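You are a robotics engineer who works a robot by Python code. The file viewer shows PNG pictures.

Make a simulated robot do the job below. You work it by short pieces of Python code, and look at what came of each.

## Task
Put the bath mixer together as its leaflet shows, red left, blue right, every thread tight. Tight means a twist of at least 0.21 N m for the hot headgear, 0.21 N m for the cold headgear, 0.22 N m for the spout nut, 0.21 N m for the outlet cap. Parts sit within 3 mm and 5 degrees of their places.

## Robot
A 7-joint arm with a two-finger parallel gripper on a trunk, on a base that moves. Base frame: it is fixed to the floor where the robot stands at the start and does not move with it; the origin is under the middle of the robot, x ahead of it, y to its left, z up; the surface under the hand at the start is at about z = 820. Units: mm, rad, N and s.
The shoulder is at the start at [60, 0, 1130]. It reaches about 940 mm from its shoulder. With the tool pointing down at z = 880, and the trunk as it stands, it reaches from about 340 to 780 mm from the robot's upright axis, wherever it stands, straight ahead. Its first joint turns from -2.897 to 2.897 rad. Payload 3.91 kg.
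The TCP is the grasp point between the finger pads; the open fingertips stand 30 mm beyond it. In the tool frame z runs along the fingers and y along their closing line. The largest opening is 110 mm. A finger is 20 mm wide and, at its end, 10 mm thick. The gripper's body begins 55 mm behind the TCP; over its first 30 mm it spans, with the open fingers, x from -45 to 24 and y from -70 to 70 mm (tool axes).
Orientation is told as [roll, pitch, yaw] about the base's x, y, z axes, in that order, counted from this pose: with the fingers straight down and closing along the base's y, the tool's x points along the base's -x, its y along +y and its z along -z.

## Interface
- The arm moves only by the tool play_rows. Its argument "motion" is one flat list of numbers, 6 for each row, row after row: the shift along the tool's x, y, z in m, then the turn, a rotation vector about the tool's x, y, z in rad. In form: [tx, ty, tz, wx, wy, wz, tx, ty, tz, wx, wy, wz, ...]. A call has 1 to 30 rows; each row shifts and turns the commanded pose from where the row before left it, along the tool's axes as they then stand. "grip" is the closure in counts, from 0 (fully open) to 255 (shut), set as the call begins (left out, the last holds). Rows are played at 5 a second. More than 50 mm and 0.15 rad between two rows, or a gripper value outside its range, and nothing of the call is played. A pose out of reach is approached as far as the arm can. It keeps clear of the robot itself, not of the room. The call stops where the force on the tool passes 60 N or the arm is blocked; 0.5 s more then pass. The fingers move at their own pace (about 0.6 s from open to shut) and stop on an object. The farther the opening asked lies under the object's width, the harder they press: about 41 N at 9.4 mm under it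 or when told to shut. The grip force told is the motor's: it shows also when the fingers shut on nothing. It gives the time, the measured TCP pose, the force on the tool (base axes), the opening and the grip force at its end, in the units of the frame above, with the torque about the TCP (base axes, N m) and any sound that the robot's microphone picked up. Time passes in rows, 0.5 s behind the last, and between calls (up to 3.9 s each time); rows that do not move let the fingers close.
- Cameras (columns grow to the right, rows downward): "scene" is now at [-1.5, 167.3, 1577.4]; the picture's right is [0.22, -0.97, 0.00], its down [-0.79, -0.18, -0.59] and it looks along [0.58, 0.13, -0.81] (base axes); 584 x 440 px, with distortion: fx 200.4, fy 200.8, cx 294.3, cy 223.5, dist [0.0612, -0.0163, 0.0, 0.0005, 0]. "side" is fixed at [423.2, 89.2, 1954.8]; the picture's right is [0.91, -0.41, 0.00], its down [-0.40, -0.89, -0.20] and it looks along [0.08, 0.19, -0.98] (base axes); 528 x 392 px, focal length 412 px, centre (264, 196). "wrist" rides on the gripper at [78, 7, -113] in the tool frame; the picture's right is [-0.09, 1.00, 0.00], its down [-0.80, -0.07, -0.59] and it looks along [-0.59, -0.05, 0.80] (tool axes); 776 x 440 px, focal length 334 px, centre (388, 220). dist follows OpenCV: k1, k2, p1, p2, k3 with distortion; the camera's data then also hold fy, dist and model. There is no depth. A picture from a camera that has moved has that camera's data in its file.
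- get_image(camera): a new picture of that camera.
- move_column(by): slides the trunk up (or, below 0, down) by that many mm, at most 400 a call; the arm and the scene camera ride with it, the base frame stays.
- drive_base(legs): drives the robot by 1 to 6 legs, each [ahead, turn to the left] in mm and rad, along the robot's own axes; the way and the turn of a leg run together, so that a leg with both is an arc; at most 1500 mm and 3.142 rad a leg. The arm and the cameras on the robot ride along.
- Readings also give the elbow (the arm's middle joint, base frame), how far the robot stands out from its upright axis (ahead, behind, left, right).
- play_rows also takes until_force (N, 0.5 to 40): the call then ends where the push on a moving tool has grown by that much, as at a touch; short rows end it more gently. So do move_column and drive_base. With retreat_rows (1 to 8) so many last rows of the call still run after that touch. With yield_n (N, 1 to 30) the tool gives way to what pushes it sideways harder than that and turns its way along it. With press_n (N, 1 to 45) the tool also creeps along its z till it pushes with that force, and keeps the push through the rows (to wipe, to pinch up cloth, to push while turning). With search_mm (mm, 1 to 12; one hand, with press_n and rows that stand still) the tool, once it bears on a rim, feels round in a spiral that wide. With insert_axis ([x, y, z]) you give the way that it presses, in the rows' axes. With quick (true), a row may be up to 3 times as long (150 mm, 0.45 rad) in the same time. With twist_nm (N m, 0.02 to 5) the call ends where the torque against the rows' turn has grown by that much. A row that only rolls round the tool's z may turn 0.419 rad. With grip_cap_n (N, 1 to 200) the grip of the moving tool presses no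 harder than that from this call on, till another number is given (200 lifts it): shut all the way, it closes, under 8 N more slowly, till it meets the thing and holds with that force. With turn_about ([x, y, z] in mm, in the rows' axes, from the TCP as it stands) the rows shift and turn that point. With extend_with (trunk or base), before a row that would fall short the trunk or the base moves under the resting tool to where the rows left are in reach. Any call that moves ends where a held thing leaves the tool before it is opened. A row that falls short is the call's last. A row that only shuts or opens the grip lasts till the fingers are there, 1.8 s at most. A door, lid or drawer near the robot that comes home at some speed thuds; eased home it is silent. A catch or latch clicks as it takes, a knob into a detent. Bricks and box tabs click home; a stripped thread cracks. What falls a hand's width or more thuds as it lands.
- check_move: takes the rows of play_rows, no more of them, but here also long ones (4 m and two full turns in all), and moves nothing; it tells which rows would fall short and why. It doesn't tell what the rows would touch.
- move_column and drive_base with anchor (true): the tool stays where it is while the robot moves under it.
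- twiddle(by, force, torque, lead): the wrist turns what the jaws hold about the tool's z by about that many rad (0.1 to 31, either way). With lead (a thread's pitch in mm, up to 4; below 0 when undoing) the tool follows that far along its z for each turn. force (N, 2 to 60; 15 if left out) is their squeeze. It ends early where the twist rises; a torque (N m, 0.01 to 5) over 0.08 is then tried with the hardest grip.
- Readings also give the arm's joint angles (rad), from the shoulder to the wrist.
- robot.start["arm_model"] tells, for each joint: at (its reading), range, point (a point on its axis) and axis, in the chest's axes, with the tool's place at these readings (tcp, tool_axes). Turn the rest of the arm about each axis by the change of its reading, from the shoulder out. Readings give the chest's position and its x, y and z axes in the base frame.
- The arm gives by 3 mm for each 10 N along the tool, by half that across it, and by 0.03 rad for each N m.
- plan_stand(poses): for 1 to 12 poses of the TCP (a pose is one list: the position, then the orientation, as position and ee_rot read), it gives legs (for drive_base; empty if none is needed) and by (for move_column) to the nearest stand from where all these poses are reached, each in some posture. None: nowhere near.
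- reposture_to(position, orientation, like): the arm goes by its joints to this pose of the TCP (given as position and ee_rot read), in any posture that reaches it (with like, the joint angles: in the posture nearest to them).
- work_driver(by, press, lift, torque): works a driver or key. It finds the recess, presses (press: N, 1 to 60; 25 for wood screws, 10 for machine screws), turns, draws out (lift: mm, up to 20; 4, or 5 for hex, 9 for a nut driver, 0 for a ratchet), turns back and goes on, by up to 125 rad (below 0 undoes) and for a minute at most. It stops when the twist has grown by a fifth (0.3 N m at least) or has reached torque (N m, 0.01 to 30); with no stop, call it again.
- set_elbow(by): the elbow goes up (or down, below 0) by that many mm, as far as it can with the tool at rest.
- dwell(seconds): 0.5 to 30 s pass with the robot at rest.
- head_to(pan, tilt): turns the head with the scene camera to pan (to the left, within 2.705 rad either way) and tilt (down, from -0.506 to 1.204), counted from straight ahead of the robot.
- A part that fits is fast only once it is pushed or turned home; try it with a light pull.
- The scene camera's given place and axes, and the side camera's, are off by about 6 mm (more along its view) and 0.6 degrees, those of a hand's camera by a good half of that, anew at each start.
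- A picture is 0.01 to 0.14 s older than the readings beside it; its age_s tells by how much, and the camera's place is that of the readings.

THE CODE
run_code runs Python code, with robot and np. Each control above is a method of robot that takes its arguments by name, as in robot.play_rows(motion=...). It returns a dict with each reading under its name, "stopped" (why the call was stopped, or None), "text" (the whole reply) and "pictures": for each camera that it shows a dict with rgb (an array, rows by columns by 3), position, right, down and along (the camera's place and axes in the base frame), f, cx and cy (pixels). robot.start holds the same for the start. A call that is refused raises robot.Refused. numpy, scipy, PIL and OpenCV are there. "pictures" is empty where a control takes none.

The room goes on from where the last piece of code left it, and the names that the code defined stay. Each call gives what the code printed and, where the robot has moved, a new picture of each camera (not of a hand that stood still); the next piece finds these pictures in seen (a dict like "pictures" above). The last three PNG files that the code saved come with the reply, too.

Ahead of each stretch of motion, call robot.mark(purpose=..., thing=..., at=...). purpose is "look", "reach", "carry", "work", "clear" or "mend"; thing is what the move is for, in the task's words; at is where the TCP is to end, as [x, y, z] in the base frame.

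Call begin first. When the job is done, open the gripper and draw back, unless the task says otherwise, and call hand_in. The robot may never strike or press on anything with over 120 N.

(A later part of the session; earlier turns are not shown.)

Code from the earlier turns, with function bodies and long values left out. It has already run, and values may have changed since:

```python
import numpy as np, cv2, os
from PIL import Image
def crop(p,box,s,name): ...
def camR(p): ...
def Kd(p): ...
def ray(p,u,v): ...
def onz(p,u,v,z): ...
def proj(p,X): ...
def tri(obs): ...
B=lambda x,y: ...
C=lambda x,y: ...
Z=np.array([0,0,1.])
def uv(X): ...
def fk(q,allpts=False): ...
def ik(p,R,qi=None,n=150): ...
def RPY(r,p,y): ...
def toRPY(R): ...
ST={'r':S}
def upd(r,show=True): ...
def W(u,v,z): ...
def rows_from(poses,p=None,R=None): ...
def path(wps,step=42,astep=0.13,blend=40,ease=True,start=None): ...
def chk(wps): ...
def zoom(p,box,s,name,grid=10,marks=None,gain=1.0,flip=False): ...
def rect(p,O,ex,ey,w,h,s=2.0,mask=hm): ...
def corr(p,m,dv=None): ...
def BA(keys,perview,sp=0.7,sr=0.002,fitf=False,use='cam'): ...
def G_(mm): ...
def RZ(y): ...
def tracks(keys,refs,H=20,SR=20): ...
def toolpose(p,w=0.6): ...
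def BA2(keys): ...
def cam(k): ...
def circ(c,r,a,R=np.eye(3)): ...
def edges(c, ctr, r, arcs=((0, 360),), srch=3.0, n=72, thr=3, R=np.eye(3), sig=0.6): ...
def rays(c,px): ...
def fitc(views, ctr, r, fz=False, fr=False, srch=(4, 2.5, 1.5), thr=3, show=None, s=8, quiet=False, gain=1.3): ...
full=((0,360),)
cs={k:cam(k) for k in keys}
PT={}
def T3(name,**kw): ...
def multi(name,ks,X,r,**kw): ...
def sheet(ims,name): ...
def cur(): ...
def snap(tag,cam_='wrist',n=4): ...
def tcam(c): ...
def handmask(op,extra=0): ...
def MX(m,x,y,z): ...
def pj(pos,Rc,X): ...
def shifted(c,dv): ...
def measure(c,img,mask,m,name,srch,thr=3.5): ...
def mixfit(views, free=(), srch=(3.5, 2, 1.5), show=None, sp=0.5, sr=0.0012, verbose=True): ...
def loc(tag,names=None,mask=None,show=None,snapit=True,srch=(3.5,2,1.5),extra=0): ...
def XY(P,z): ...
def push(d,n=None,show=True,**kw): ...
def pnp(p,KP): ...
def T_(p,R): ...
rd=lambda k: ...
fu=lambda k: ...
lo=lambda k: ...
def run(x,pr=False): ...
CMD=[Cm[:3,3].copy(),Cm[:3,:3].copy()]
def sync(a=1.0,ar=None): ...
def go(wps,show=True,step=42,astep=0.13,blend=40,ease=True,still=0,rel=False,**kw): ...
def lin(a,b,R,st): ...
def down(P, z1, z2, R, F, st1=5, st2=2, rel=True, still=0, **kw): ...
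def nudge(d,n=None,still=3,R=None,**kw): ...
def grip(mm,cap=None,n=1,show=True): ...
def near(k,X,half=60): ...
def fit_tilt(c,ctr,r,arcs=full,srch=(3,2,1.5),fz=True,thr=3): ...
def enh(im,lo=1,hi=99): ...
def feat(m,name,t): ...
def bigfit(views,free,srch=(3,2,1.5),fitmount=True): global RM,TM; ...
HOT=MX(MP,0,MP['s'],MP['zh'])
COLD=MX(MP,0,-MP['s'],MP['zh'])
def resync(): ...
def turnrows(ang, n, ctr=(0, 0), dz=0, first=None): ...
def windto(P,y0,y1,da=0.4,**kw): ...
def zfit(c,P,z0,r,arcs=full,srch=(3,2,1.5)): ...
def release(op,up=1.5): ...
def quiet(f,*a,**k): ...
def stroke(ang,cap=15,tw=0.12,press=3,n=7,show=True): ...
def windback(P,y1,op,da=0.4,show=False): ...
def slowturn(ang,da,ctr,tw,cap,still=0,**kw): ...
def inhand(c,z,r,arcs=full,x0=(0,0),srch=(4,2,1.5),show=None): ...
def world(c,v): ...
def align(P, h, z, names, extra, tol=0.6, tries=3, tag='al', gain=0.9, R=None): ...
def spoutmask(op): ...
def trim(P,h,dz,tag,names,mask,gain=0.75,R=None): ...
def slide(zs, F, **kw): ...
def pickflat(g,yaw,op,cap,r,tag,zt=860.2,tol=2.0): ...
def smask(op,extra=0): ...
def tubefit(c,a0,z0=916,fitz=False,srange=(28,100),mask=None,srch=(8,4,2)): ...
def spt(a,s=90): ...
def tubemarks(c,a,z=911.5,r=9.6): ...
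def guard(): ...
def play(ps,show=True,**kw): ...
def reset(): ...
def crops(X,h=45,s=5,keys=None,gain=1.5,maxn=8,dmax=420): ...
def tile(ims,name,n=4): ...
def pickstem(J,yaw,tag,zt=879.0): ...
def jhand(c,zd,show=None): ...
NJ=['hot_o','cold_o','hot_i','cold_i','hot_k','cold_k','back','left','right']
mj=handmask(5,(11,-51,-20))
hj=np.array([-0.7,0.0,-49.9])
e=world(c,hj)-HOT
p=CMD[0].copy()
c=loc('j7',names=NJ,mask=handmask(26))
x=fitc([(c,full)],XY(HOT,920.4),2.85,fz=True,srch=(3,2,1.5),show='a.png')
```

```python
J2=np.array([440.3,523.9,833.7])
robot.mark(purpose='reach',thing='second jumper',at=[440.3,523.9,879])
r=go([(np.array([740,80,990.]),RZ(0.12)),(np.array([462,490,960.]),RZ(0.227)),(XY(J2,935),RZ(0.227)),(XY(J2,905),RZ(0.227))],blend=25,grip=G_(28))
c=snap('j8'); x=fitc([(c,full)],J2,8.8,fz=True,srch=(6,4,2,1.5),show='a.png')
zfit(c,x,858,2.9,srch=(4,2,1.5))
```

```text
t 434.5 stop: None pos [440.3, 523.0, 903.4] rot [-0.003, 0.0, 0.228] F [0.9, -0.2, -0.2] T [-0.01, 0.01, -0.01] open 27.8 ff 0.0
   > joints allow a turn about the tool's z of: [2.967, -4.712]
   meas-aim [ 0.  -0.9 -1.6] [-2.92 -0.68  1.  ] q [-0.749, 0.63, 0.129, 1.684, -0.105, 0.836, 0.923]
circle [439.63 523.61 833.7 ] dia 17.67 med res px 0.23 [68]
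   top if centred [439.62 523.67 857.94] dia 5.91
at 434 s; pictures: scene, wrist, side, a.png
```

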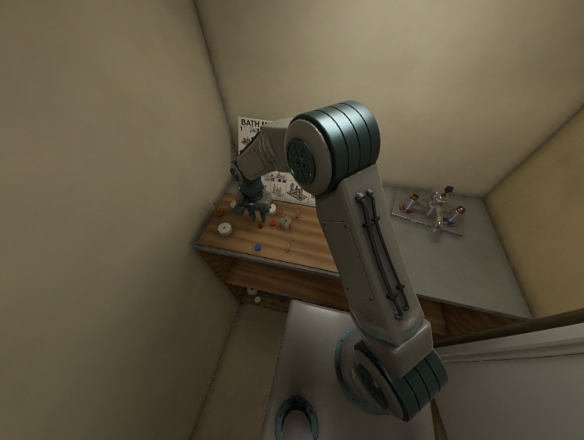

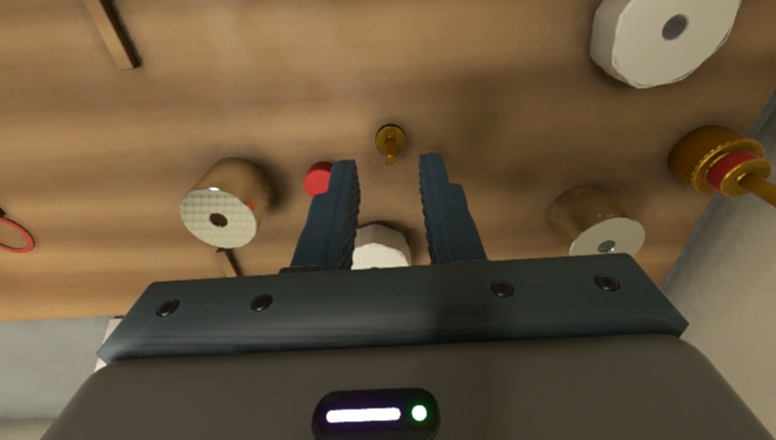

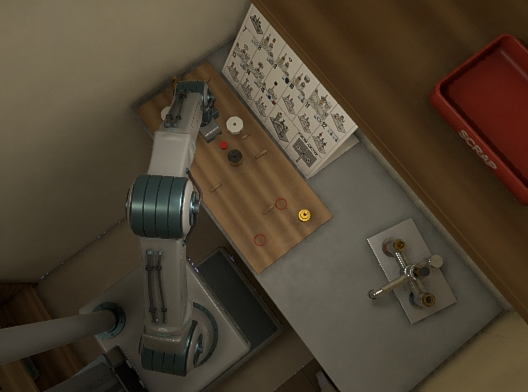

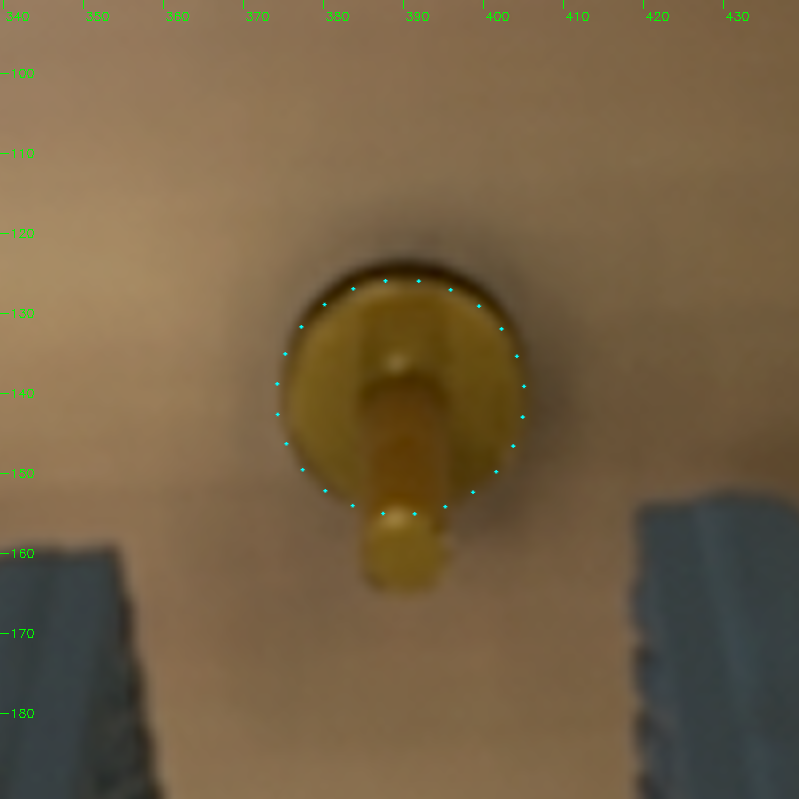

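```python
h=pickstem(np.array([439.9,523.7,0]),0.227,'j9',zt=878.5)
zd=h[2]; print(jhand(cs['j9b'],zd))
assert 3.5<ST['r']['opening']<6.5
robot.mark(purpose='carry',thing='second jumper',at=[float(COLD[0]),float(COLD[1]),941])
p=CMD[0].copy()
r=go([(p+[0,0,60],RZ(0.227)),(np.array([470,450,990.]),RZ(0.2)),(np.array([705,-90,1015.]),RZ(0.1)),(XY(COLD,1000)+[-10,0,0],RZ(0.1)),(XY(COLD,985),RZ(0.1)),(XY(COLD,970),RZ(0.1))],blend=25)
c=loc('j10',names=NJ,mask=mj,show='b.png'); d,t=jhand(c,zd,'a.png'); hj=np.array([d[0]+0.3,0,zd-4.3]); print(d,t,world(c,hj)-COLD)
```

```text
t 435.5 stop: None pos [440.0, 525.4, 877.5] rot [-0.003, 0.0, 0.228] F [-0.3, 0.3, 0.2] T [0.0, -0.01, -0.04] open 16.2 ff 0.1
   > joints allow a turn about the tool's z of: [2.967, -4.712]
   meas-aim [ 0.1  1.7 -1. ] [-2.92 -0.68  1.  ] q [-0.754, 0.674, 0.122, 1.689, -0.11, 0.789, 0.927]
circle [440.22 524.25 833.7 ] dia 17.91 med res px 0.21 [65]
in tool [ -0.9   -0.19 -44.57] [441.04 524.76 878.27]
t 437.0 stop: None pos [440.4, 525.2, 877.3] rot [-0.003, 0.002, 0.228] F [0.7, 1.1, 0.3] T [0.0, 0.01, 0.02] open 4.7 ff 17.9
   > mean force: [0.07, 0.08, 0.13]
   > joints allow a turn about the tool's z of: [2.967, -4.712]
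circle [ -1.89  -0.12 -44.27] dia 16.25 med res px 0.2 [47]
[ -1.89  -0.12 -44.27] [441.39 524.53 877.97]
circle [ -1.5   -0.47 -44.27] dia 17.6 med res px 0.3 [13]
circle [ -1.21  -0.36 -19.97] dia 5.7 med res px 0.11 [27]
(array([ -1.5 ,  -0.47, -44.27]), array([ -1.21,  -0.36, -19.97]))
t 441.8 stop: None pos [773.8, -120.1, 969.0] rot [0.001, -0.002, 0.101] F [0.3, 0.3, -0.2] T [0.01, -0.03, 0.0] open 4.7 ff 17.6
   > joints allow a turn about the tool's z of: [3.84, -3.142]
   meas-aim [-0.93 -0.34 -1.  ] [ 1.2  -1.89  1.  ] q [0.41, 0.742, -0.175, 1.269, 0.131, 1.141, -0.466]
n 334 med px 0.28
   j10 [ 0.03  0.34 -0.32 -0.05  0.3  -0.34]
   tcp [ 774.37 -119.67  968.74] rpy mrad [  2.03  -1.3  101.6 ]
circle [ -0.41  -0.63 -44.27] dia 17.6 med res px 0.13 [7]
circle [ -1.28   0.1  -19.97] dia 5.7 med res px 0.14 [27]
[ -0.41  -0.63 -44.27] [ -1.28   0.1  -19.97] [-0.42  0.18 13.37]
at 442 s; pictures: scene, wrist, side, b.png, a.png
```

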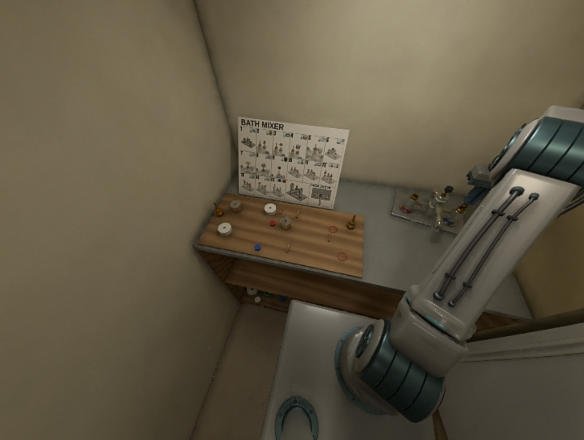

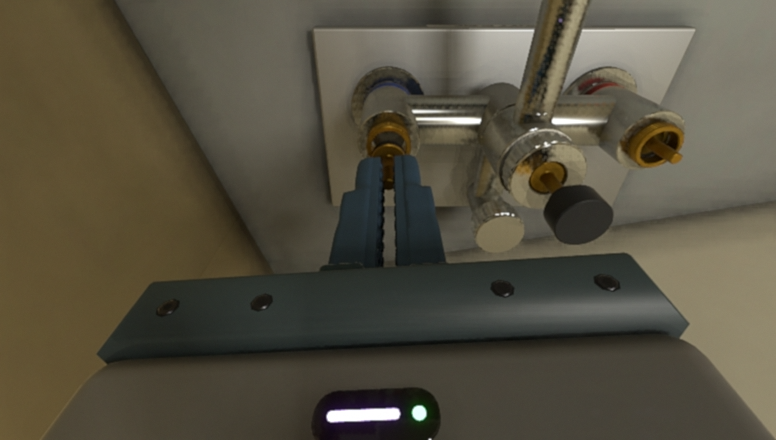

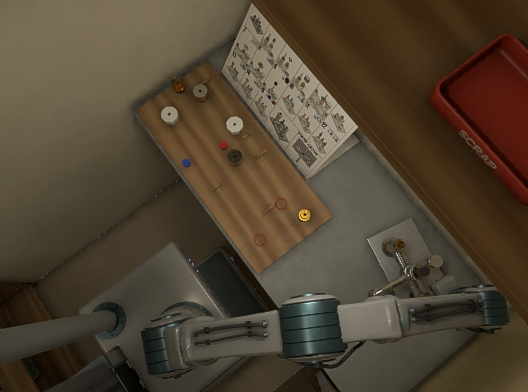

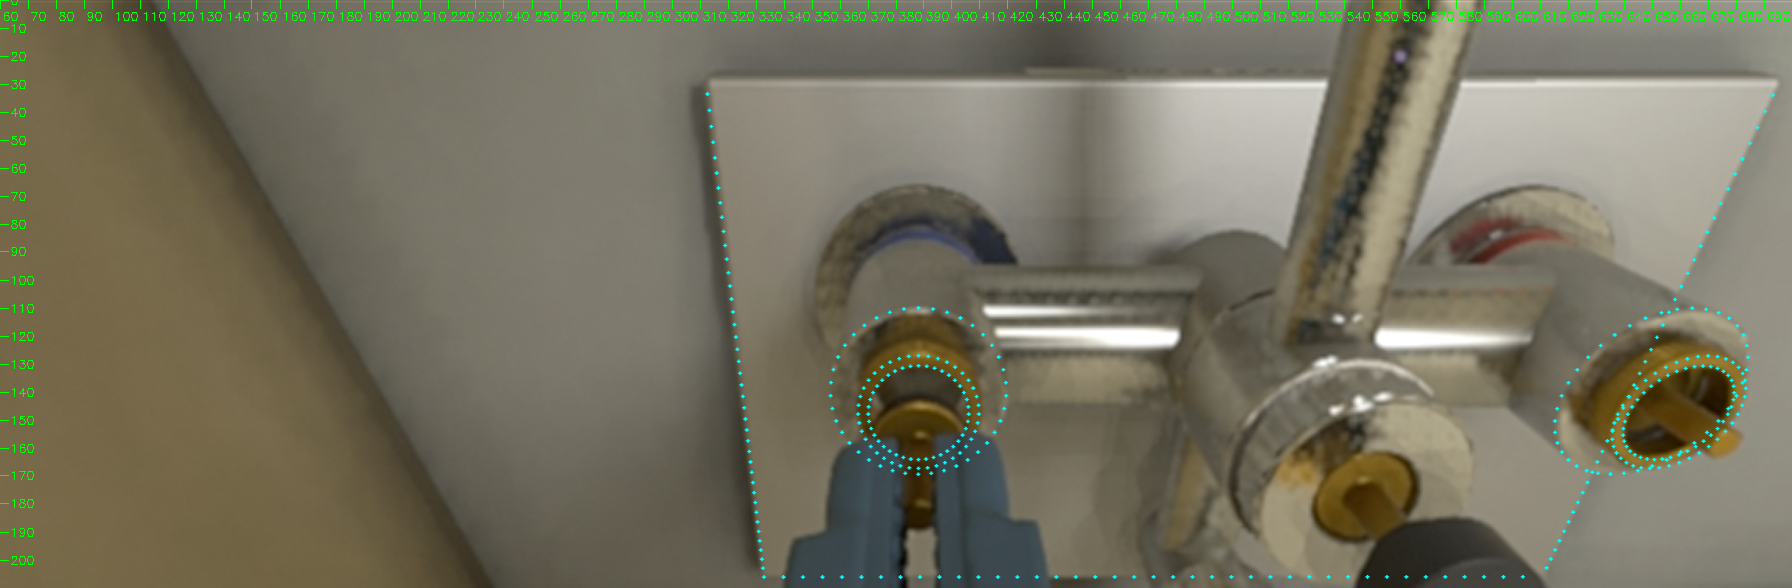

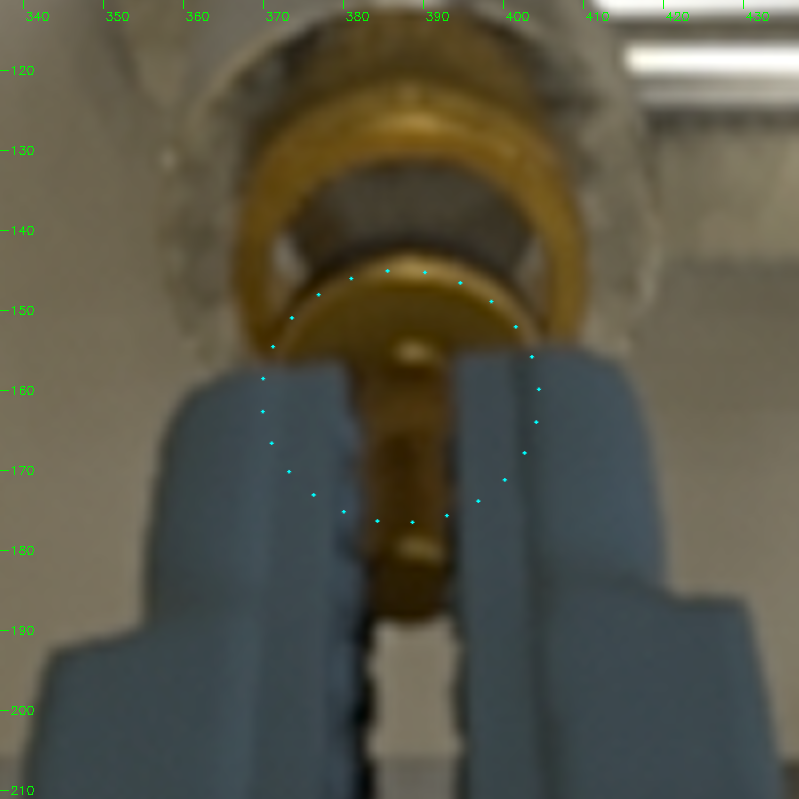

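```python
hj=np.array([-1.0,0.0,-48.6])
c,e=trim(COLD,hj,-9.5,'j11',NJ,mj,gain=0.6)
if np.linalg.norm(e[:2])>0.7: c,e=trim(COLD,hj,-1.5,'j11',NJ,mj,gain=0.9)
if np.linalg.norm(e[:2])<0.8:
    r=slide([(952,1.5),(943,3),(935,1.2)],5)
    c=loc('j12',names=NJ,mask=mj); print(world(c,hj)-COLD); zoom(c,(338,110,438,210),8,'a.png',gain=1.3)
```

```text
off [-0.79  0.32  3.42] tcp [ 774.93 -119.45  958.82] F [0.8, -0.4, -0.3] rpy [  2.12  -0.22 100.8 ]
   off [0.29 0.79 2.44] tcp [ 776.01 -118.97  957.84] F [0.3, -0.7, 0.9] rpy [  1.92  -0.27 101.28]
at 443 s; pictures: scene, wrist, side
```

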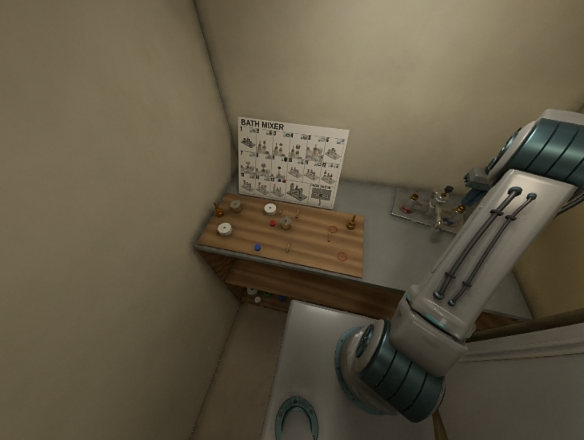

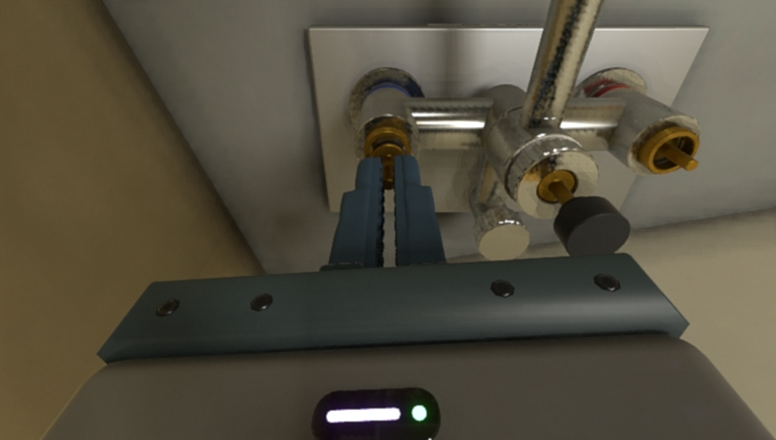

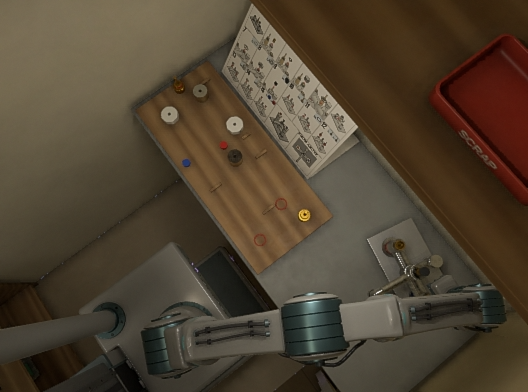

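```python
def slide2(e,zs,F,gain=0.85,**kw):
    z0=cur()[0][2]; a=CMD[0]+np.r_[-gain*np.array(e[:2]),0]; ps=[(a-0.3*Z,CMD[1])]; b=ps[0][0]
    for z,st in zs:
        n_=a-(z0-z)*Z; ps+=lin(b,n_,CMD[1],st); b=n_
    return play(ps,until_force=F,**kw)
r=slide2(e,[(952,1.5),(943,3),(935,1.2)],5)
c=loc('j12',names=NJ,mask=mj); print(world(c,hj)-COLD); zoom(c,(338,110,438,210),8,'a.png',gain=1.3)
```

```text
t 445.7 stop: stopped in row 10: the force on the tool changed by as much as was asked; the commanded pose now lies on the row's line, as far along as the tool got pos [775.8, -121.0, 946.4] rot [0.001, -0.001, 0.101] F [-0.8, 0.2, -0.4] T [-0.01, 0.01, 0.04] open 4.7 ff 17.9
   > joints allow a turn about the tool's z of: [3.84, -3.142]
   > stopped in row 10: the force on the tool changed by as much as was asked; the commanded pose now lies on the row's line, as far along as the tool got
n 301 med px 0.3
   j12 [ 0.27  0.79 -0.43  0.34  0.18  0.19]
   tcp [ 776.61 -120.32  946.22] rpy mrad [  1.72  -0.52 101.6 ]
[ 0.9  -0.57 -9.17]
at 446 s; pictures: scene, wrist, side, a.png
```

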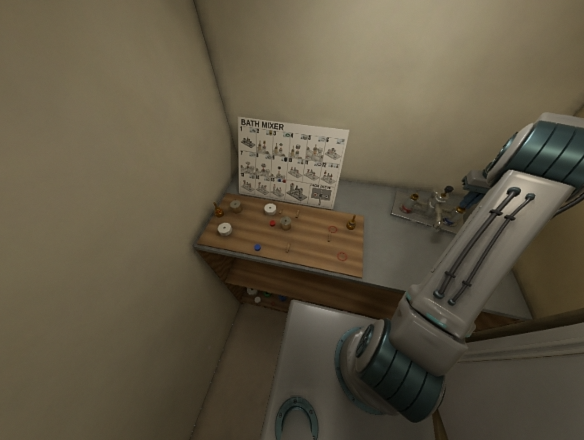

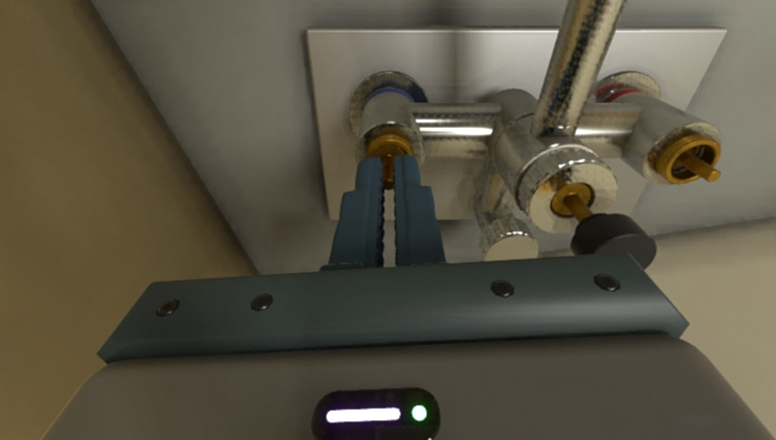

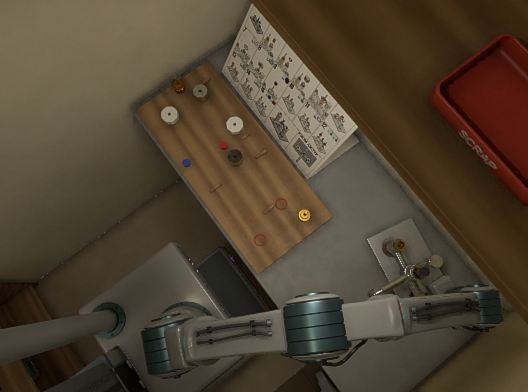

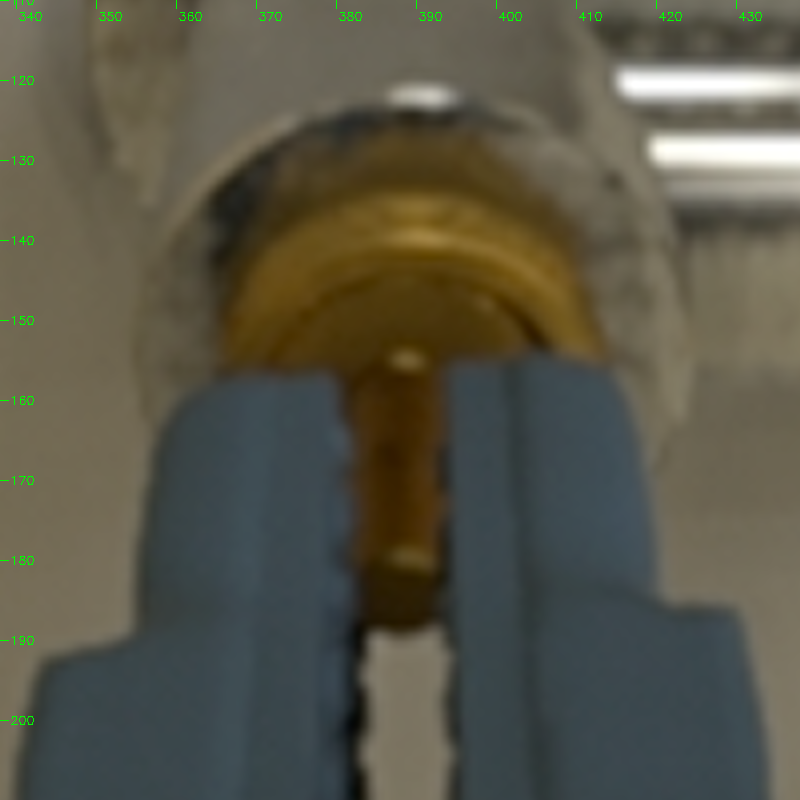

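```python
CMD[0]=cur()[0]; sync(0,0.6); e=world(c,hj)-COLD
nudge([-0.9,0.5,0.4],n=1,still=1,show=False)
r=slide([(935,1.2)],5)
c=loc('j13',names=NJ,mask=mj); print(world(c,hj)-COLD); zoom(c,(338,110,438,210),8,'a.png',gain=1.3)
```

```text
t 448.8 stop: stopped in row 10: the force on the tool changed by as much as was asked; the commanded pose now lies on the row's line, as far along as the tool got pos [775.1, -121.4, 939.9] rot [0.001, -0.002, 0.101] F [-0.1, 0.4, 1.1] T [0.01, -0.02, 0.01] open 4.7 ff 18.1
   > joints allow a turn about the tool's z of: [4.014, -3.142]
   > stopped in row 10: the force on the tool changed by as much as was asked; the commanded pose now lies on the row's line, as far along as the tool got
n 280 med px 0.34
   j13 [ 0.81  1.17 -0.15  0.39  1.02  0.28]
   tcp [ 775.51 -119.94  939.59] rpy mrad [  1.92  -0.92 101.15]
[ -0.18  -0.18 -15.81]
at 449 s; pictures: scene, wrist, side, a.png
```

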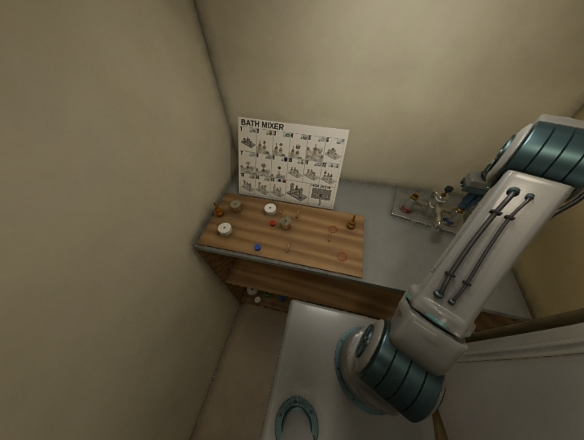

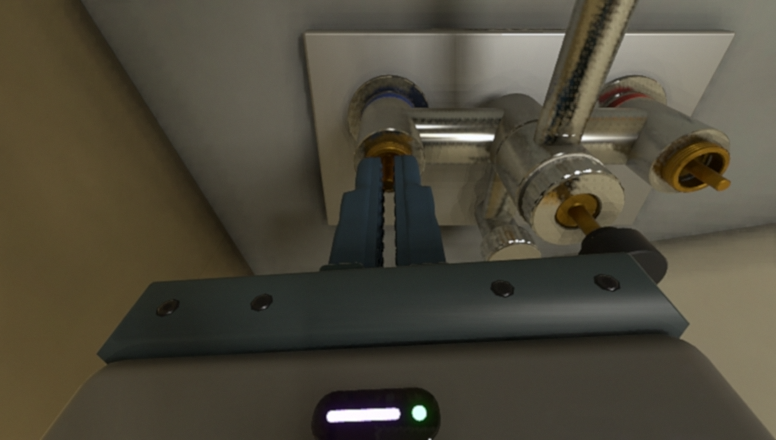

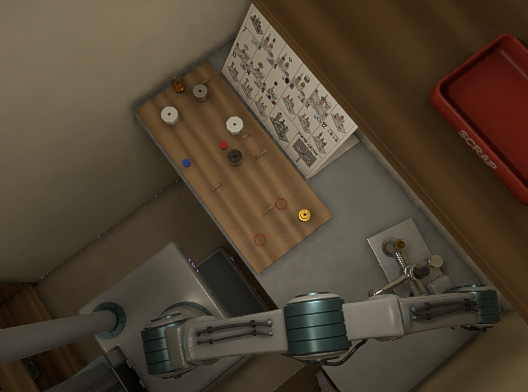

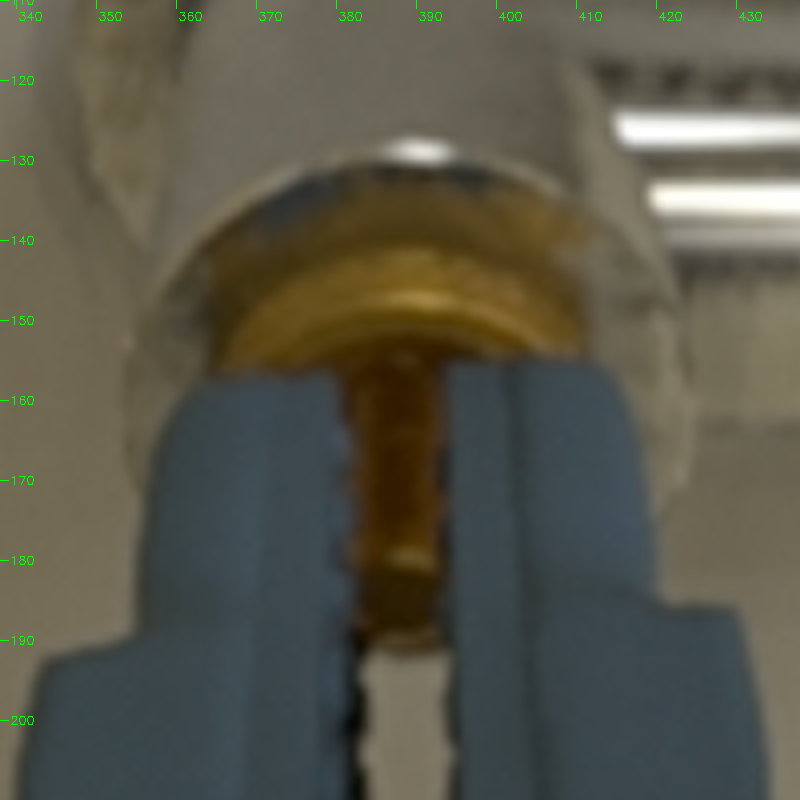

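```python
CMD[0]=cur()[0]; sync(0,0.6)
robot.mark(purpose='clear',thing='second jumper',at=[float(COLD[0]),float(COLD[1]),972])
nudge([0,0,0],n=1,still=0,grip=G_(20),show=False)
p=CMD[0].copy(); r=go([(p+[0,0,32],RZ(0.1))],step=20,grip=G_(40))
c=loc('j14',names=NJ,mask=handmask(40))
x=fitc([(c,full),(cs['j7'],full)],XY(HOT,920.4),2.85,srch=(3,2,1.5)); print(x[:3]-HOT)
x=fitc([(c,full)],XY(COLD,920.4),2.85,fz=True,srch=(3,2,1.5)); print(x[:3]-COLD); zfit(c,COLD,920.4,2.85)
tile(crops(np.array([549.5,266.1,831.]),h=55,s=4)+crops(np.array([454.7,197.7,830.]),h=55,s=4,maxn=4),'a.png')
```

```text
t 450.4 stop: None pos [777.0, -120.2, 970.9] rot [0.001, -0.002, 0.101] F [0.5, 0.0, 0.0] T [0.0, 0.03, 0.0] open 39.4 ff 0.1
   > joints allow a turn about the tool's z of: [3.84, -3.142]
   meas-aim [ 1.49 -0.26 -0.69] [ 1.2  -1.89  1.  ] q [0.412, 0.745, -0.171, 1.258, 0.127, 1.147, -0.464]
n 399 med px 0.28
   j14 [ 0.01  0.05 -0.44  1.27  0.55 -0.07]
   tcp [ 776.08 -120.57  970.07] rpy mrad [  1.46  -0.61 101.53]
circle [772.87  29.99 920.  ] dia 5.8 med res px 0.2 [66, 67]
[-0.02 -0.22 13.2 ]
circle [ 773.86 -119.92  920.4 ] dia 5.81 med res px 0.09 [72]
[-0.87 -0.16 13.6 ]
   top if centred [ 774.73 -119.9   918.53] dia 5.88
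[('n2', 156), ('n3', 157), ('n1', 188), ('b1', 216)]
[('k3', 174), ('k2', 174), ('b2a', 180), ('b2b', 181), ('k1', 194), ('b1', 202)]
at 450 s; pictures: scene, wrist, side, a.png
```

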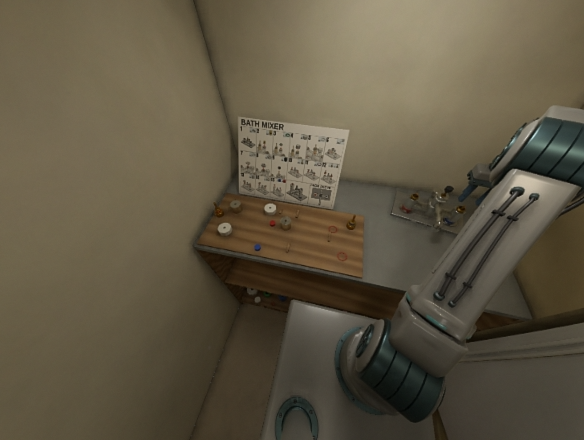

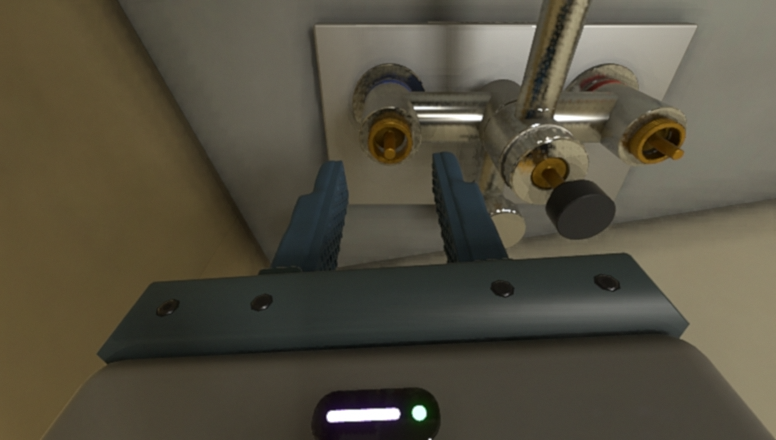

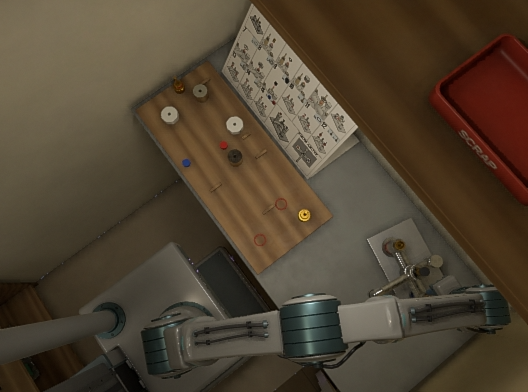

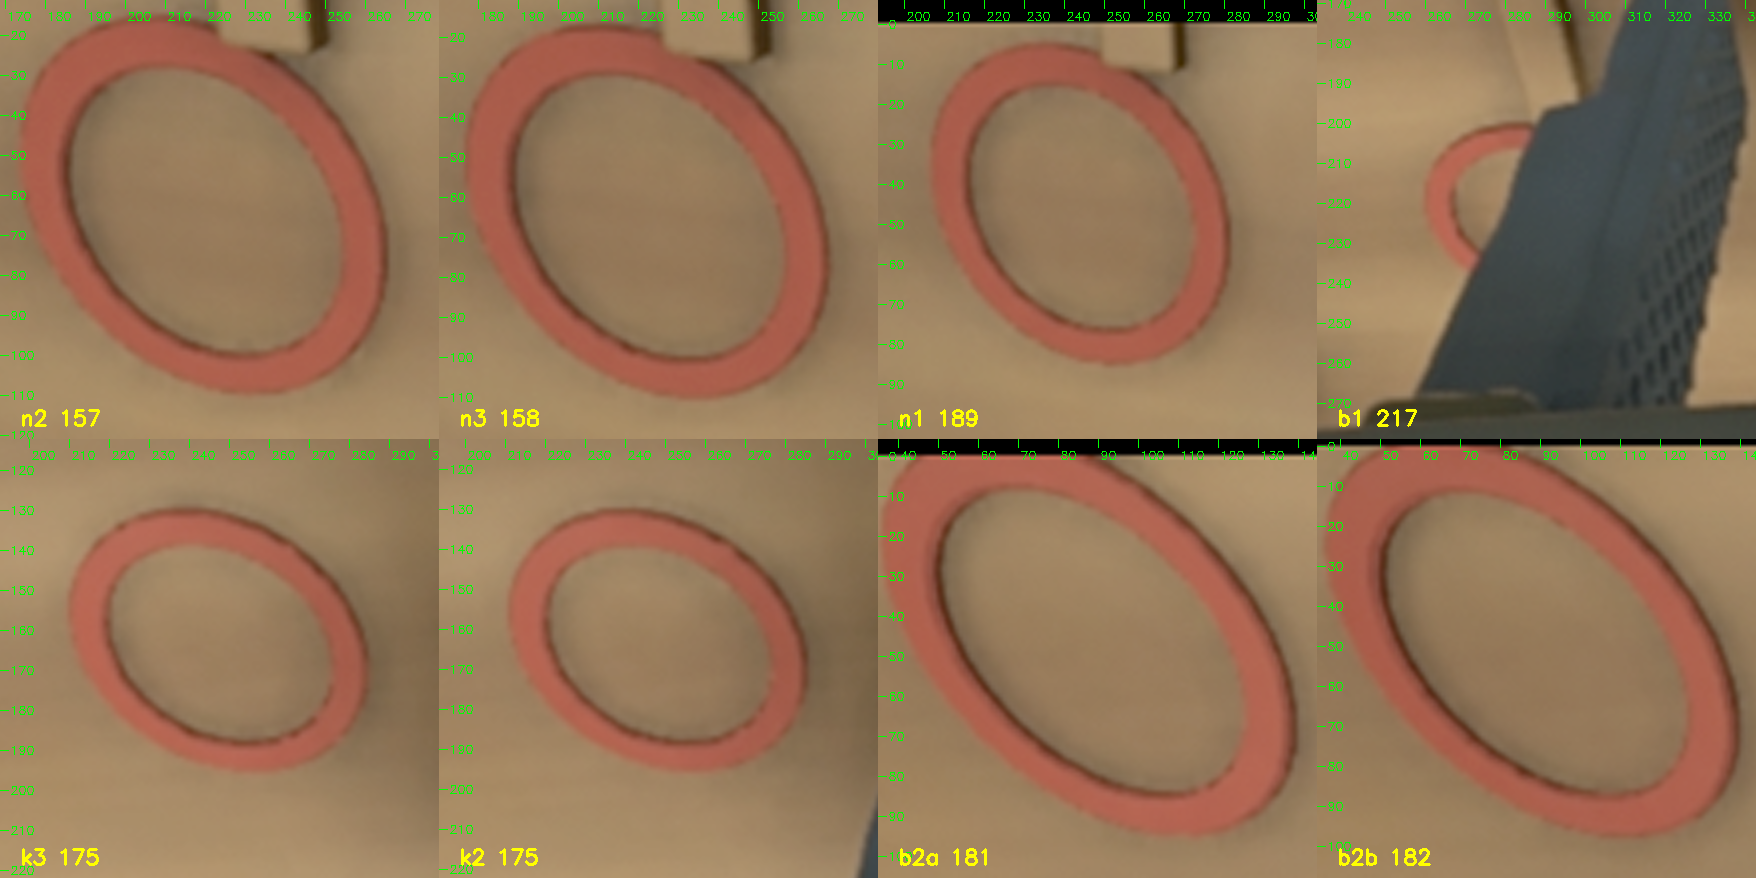

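```python
i1=multi('rA',{'k3':full,'b2a':full,'k1':full,'b1':full},[454.7,197.7,830.5],16,srch=(4,2,1.5))
i2=multi('rAi',{'k3':near('k3',PT['rA'][:3],70),'b2a':near('b2a',PT['rA'][:3],70),'k1':full},PT['rA'][:3],12.7,srch=(2,1.5),fz=True)
i3=multi('rB',{'n3':full,'n1':full},[549.5,266.1,830.5],16,fz=True)
sheet([i1,i2,i3],'a.png')
c=cs['b2a']; ims=[zoom(c,(35,10,85,70),12,None,gain=1.3,marks=[proj(c,circ(XY(PT['rA'],PT['rA'][2]-t),PT['rAi'][3],np.arange(0,6.28,.1)))]) for t in (0,1,2)]
Image.fromarray(np.hstack(ims)).save('b.png')
```

```text
rA: circle [453.58 197.9  830.59] dia 33.61 med res px 0.4 [68, 53, 68, 14]
rAi: circle [454.09 198.03 830.59] dia 26.21 med res px 0.35 [20, 27, 72]
rB: circle [548.36 265.64 830.5 ] dia 30.86 med res px 0.43 [43, 44]
at 450 s; pictures: t.png, a.png, b.png
```

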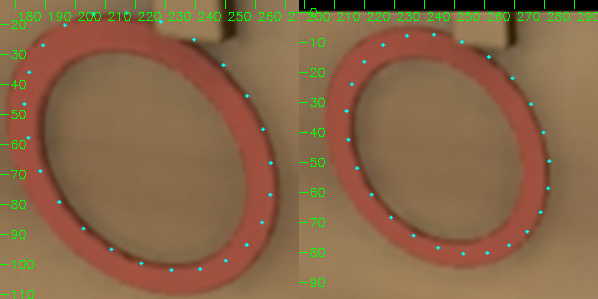

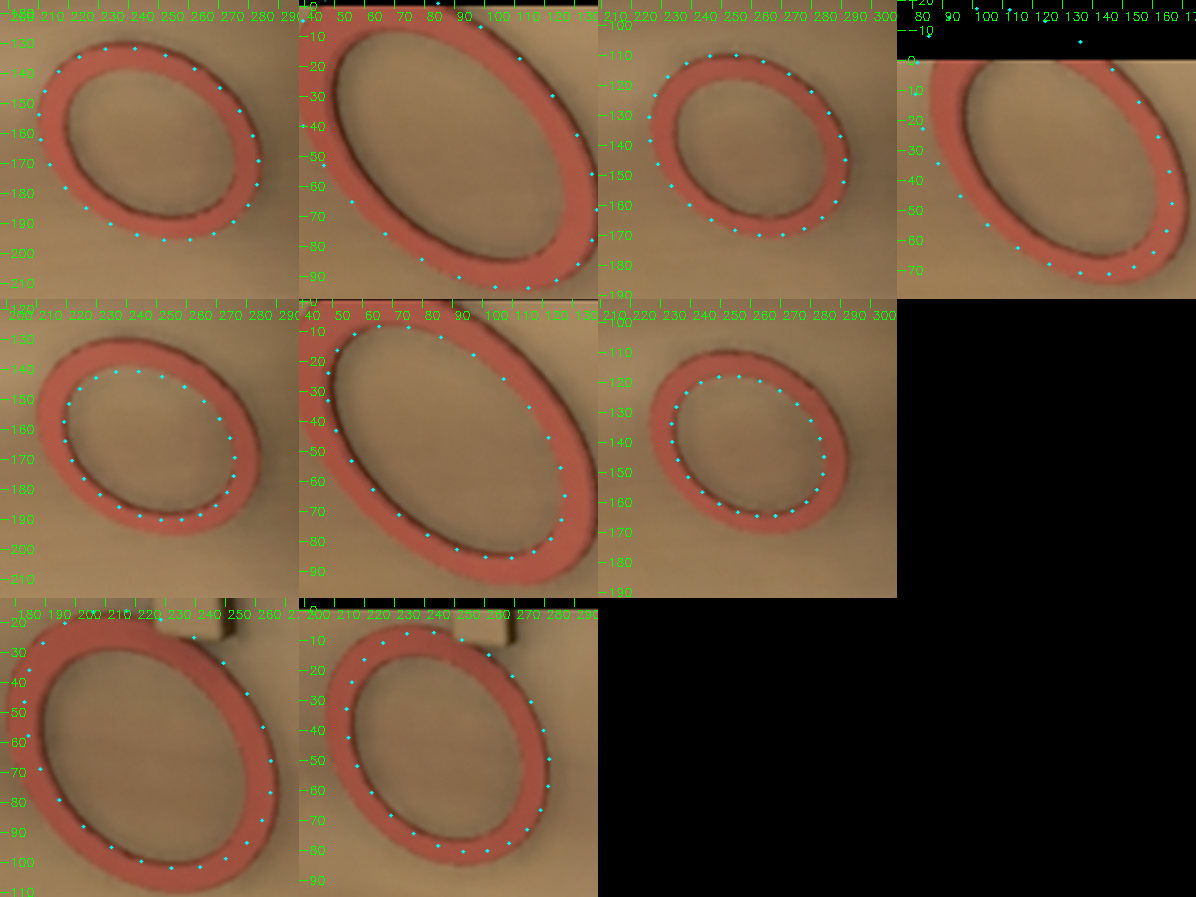

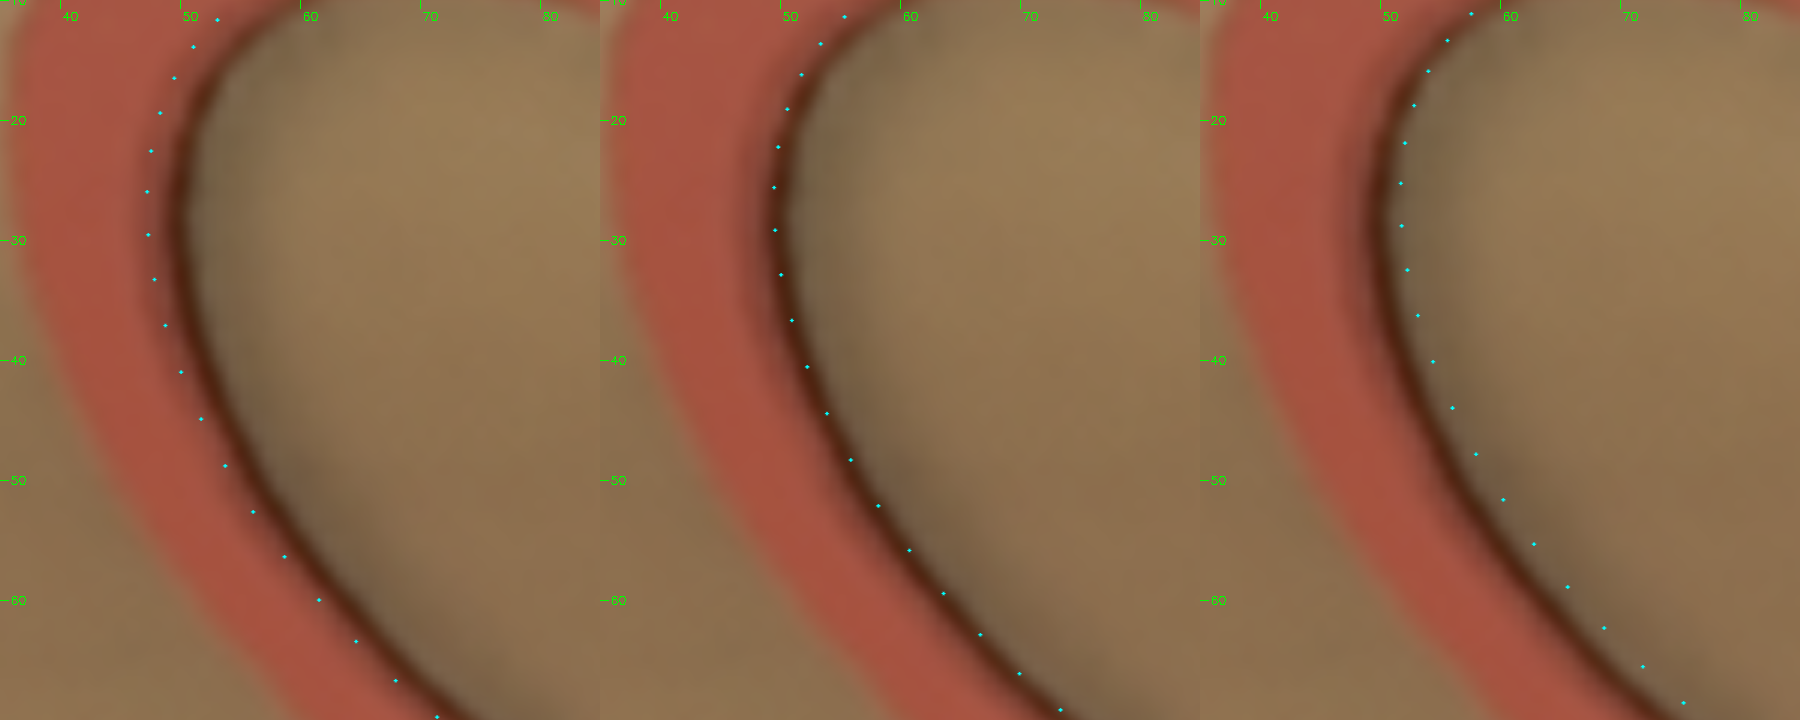

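```python
RA=np.array([453.8,197.9,831.2])
robot.mark(purpose='reach',thing='first red ring',at=[453.8,197.9,860])
r=go([(np.array([715,-105,985.]),RZ(0.12)),(np.array([472,175,935.]),RZ(0.2)),(XY(RA,905),RZ(0.2)),(XY(RA,878),RZ(0.2))],blend=25,grip=G_(46))
c=snap('r1'); x=fitc([(c,full)],RA,16.9,fz=True,srch=(4,2,1.5),show='a.png'); y=fitc([(c,full)],x[:3],13,fz=True,srch=(2,1.5))
```

```text
t 453.8 stop: None pos [452.9, 199.9, 876.2] rot [-0.001, -0.001, 0.196] F [0.4, -0.2, 0.5] T [0.0, 0.01, 0.01] open 45.8 ff 0.0
   > joints allow a turn about the tool's z of: [3.84, -4.538]
   meas-aim [-0.9  2.  -1.8] [-0.78 -1.18 -4.  ] q [-0.243, 0.264, 0.033, 2.471, -0.028, 0.403, 0.332]
circle [453.69 197.36 831.2 ] dia 34.3 med res px 0.19 [71]
circle [454.13 197.56 831.2 ] dia 26.42 med res px 0.31 [72]
at 454 s; pictures: scene, wrist, side, a.png
```

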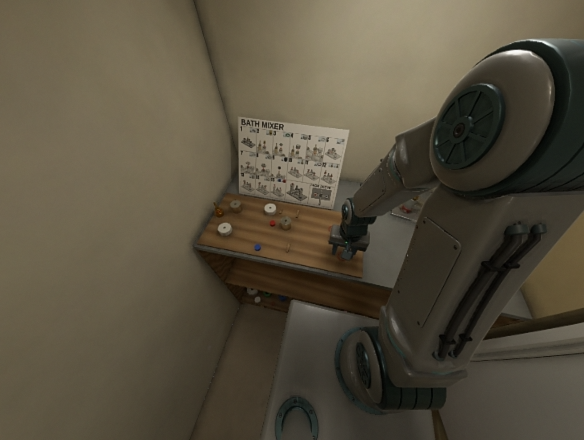

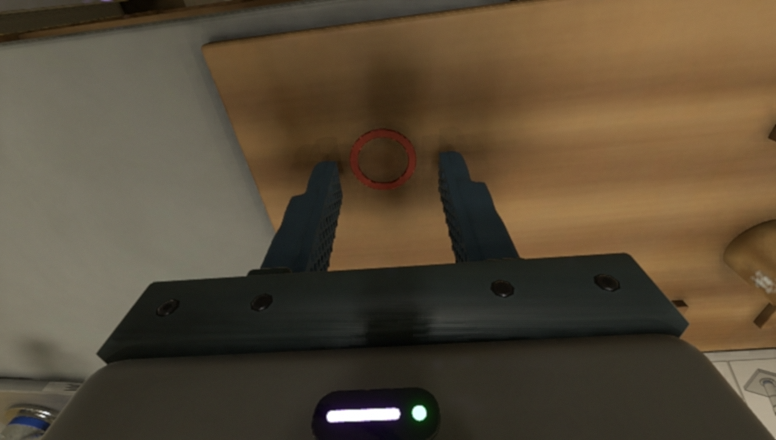

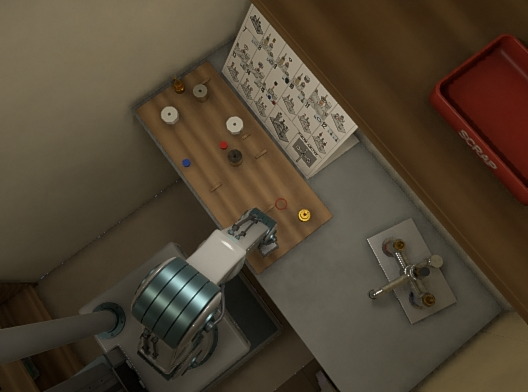

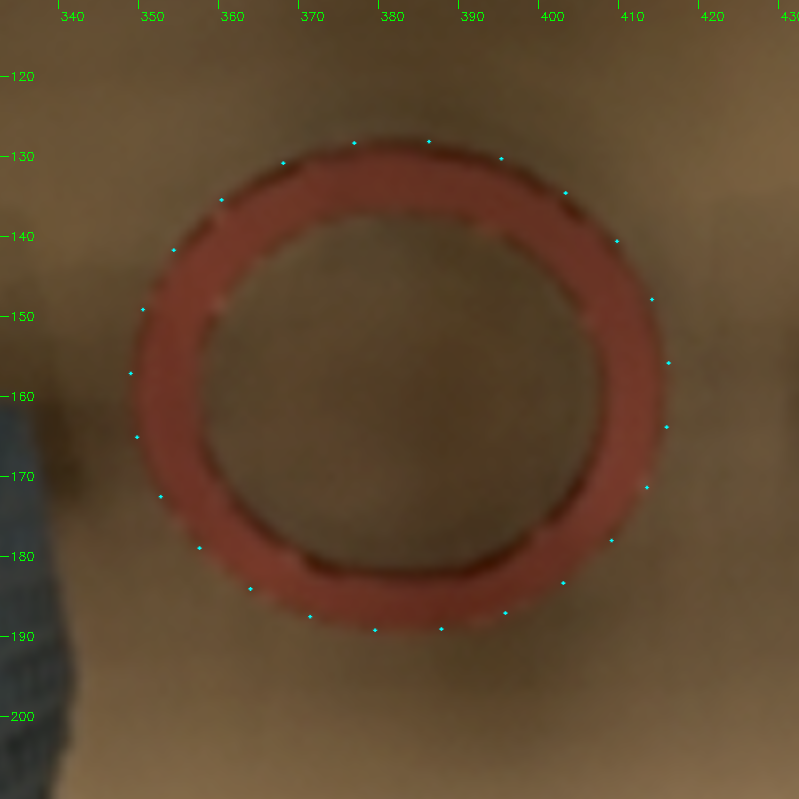

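```python
sync(0.6,0.3)
c,ok=pickflat(np.array([454.2,197.5,0]),0.2,44,12,17,'r2'); print(ok)
def rhand(c,show=None,z=-28.6):
    t=tcam(c); x=fitc([(t,((-65,65),(115,245)))],[0,0,z],17,fz=True,srch=(5,3,1.5),show=show); y=fitc([(t,full)],x[:3],13,fz=True,srch=(2,1.5)); return x,y
if ok: rhand(c,'a.png')
```

```text
t 456.2 stop: stopped in row 9: the force on the tool changed by as much as was asked; the commanded pose now lies on the row's line, as far along as the tool got pos [453.4, 196.6, 860.2] rot [0.001, -0.003, 0.195] F [-0.9, -0.6, -0.5] T [-0.03, -0.02, -0.02] open 44.0 ff 0.1
   > joints allow a turn about the tool's z of: [3.84, -4.538]
   > stopped in row 9: the force on the tool changed by as much as was asked; the commanded pose now lies on the row's line, as far along as the tool got
   meas-aim [-0.8 -0.9  4. ] cmd [453.4 196.6 860.2]
circle [454.49 196.91 830.32] dia 33.57 med res px 0.26 [64]
in tool [-0.14  0.48 29.7 ] [454.37 196.38 860.02]
t 457.7 stop: None pos [453.7, 196.4, 860.2] rot [0.001, -0.003, 0.195] F [-0.1, 0.8, 3.3] T [-0.02, 0.03, 0.0] open 32.9 ff 12.4
   > mean force: [-0.04, 0.28, 3.78]
   > joints allow a turn about the tool's z of: [3.84, -4.538]
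True
circle [ -0.03   0.05 -28.6 ] dia 33.36 med res px 0.26 [48]
circle [ -0.34  -0.23 -28.6 ] dia 26.37 med res px 0.38 [69]
at 458 s; pictures: scene, wrist, side, a.png
```

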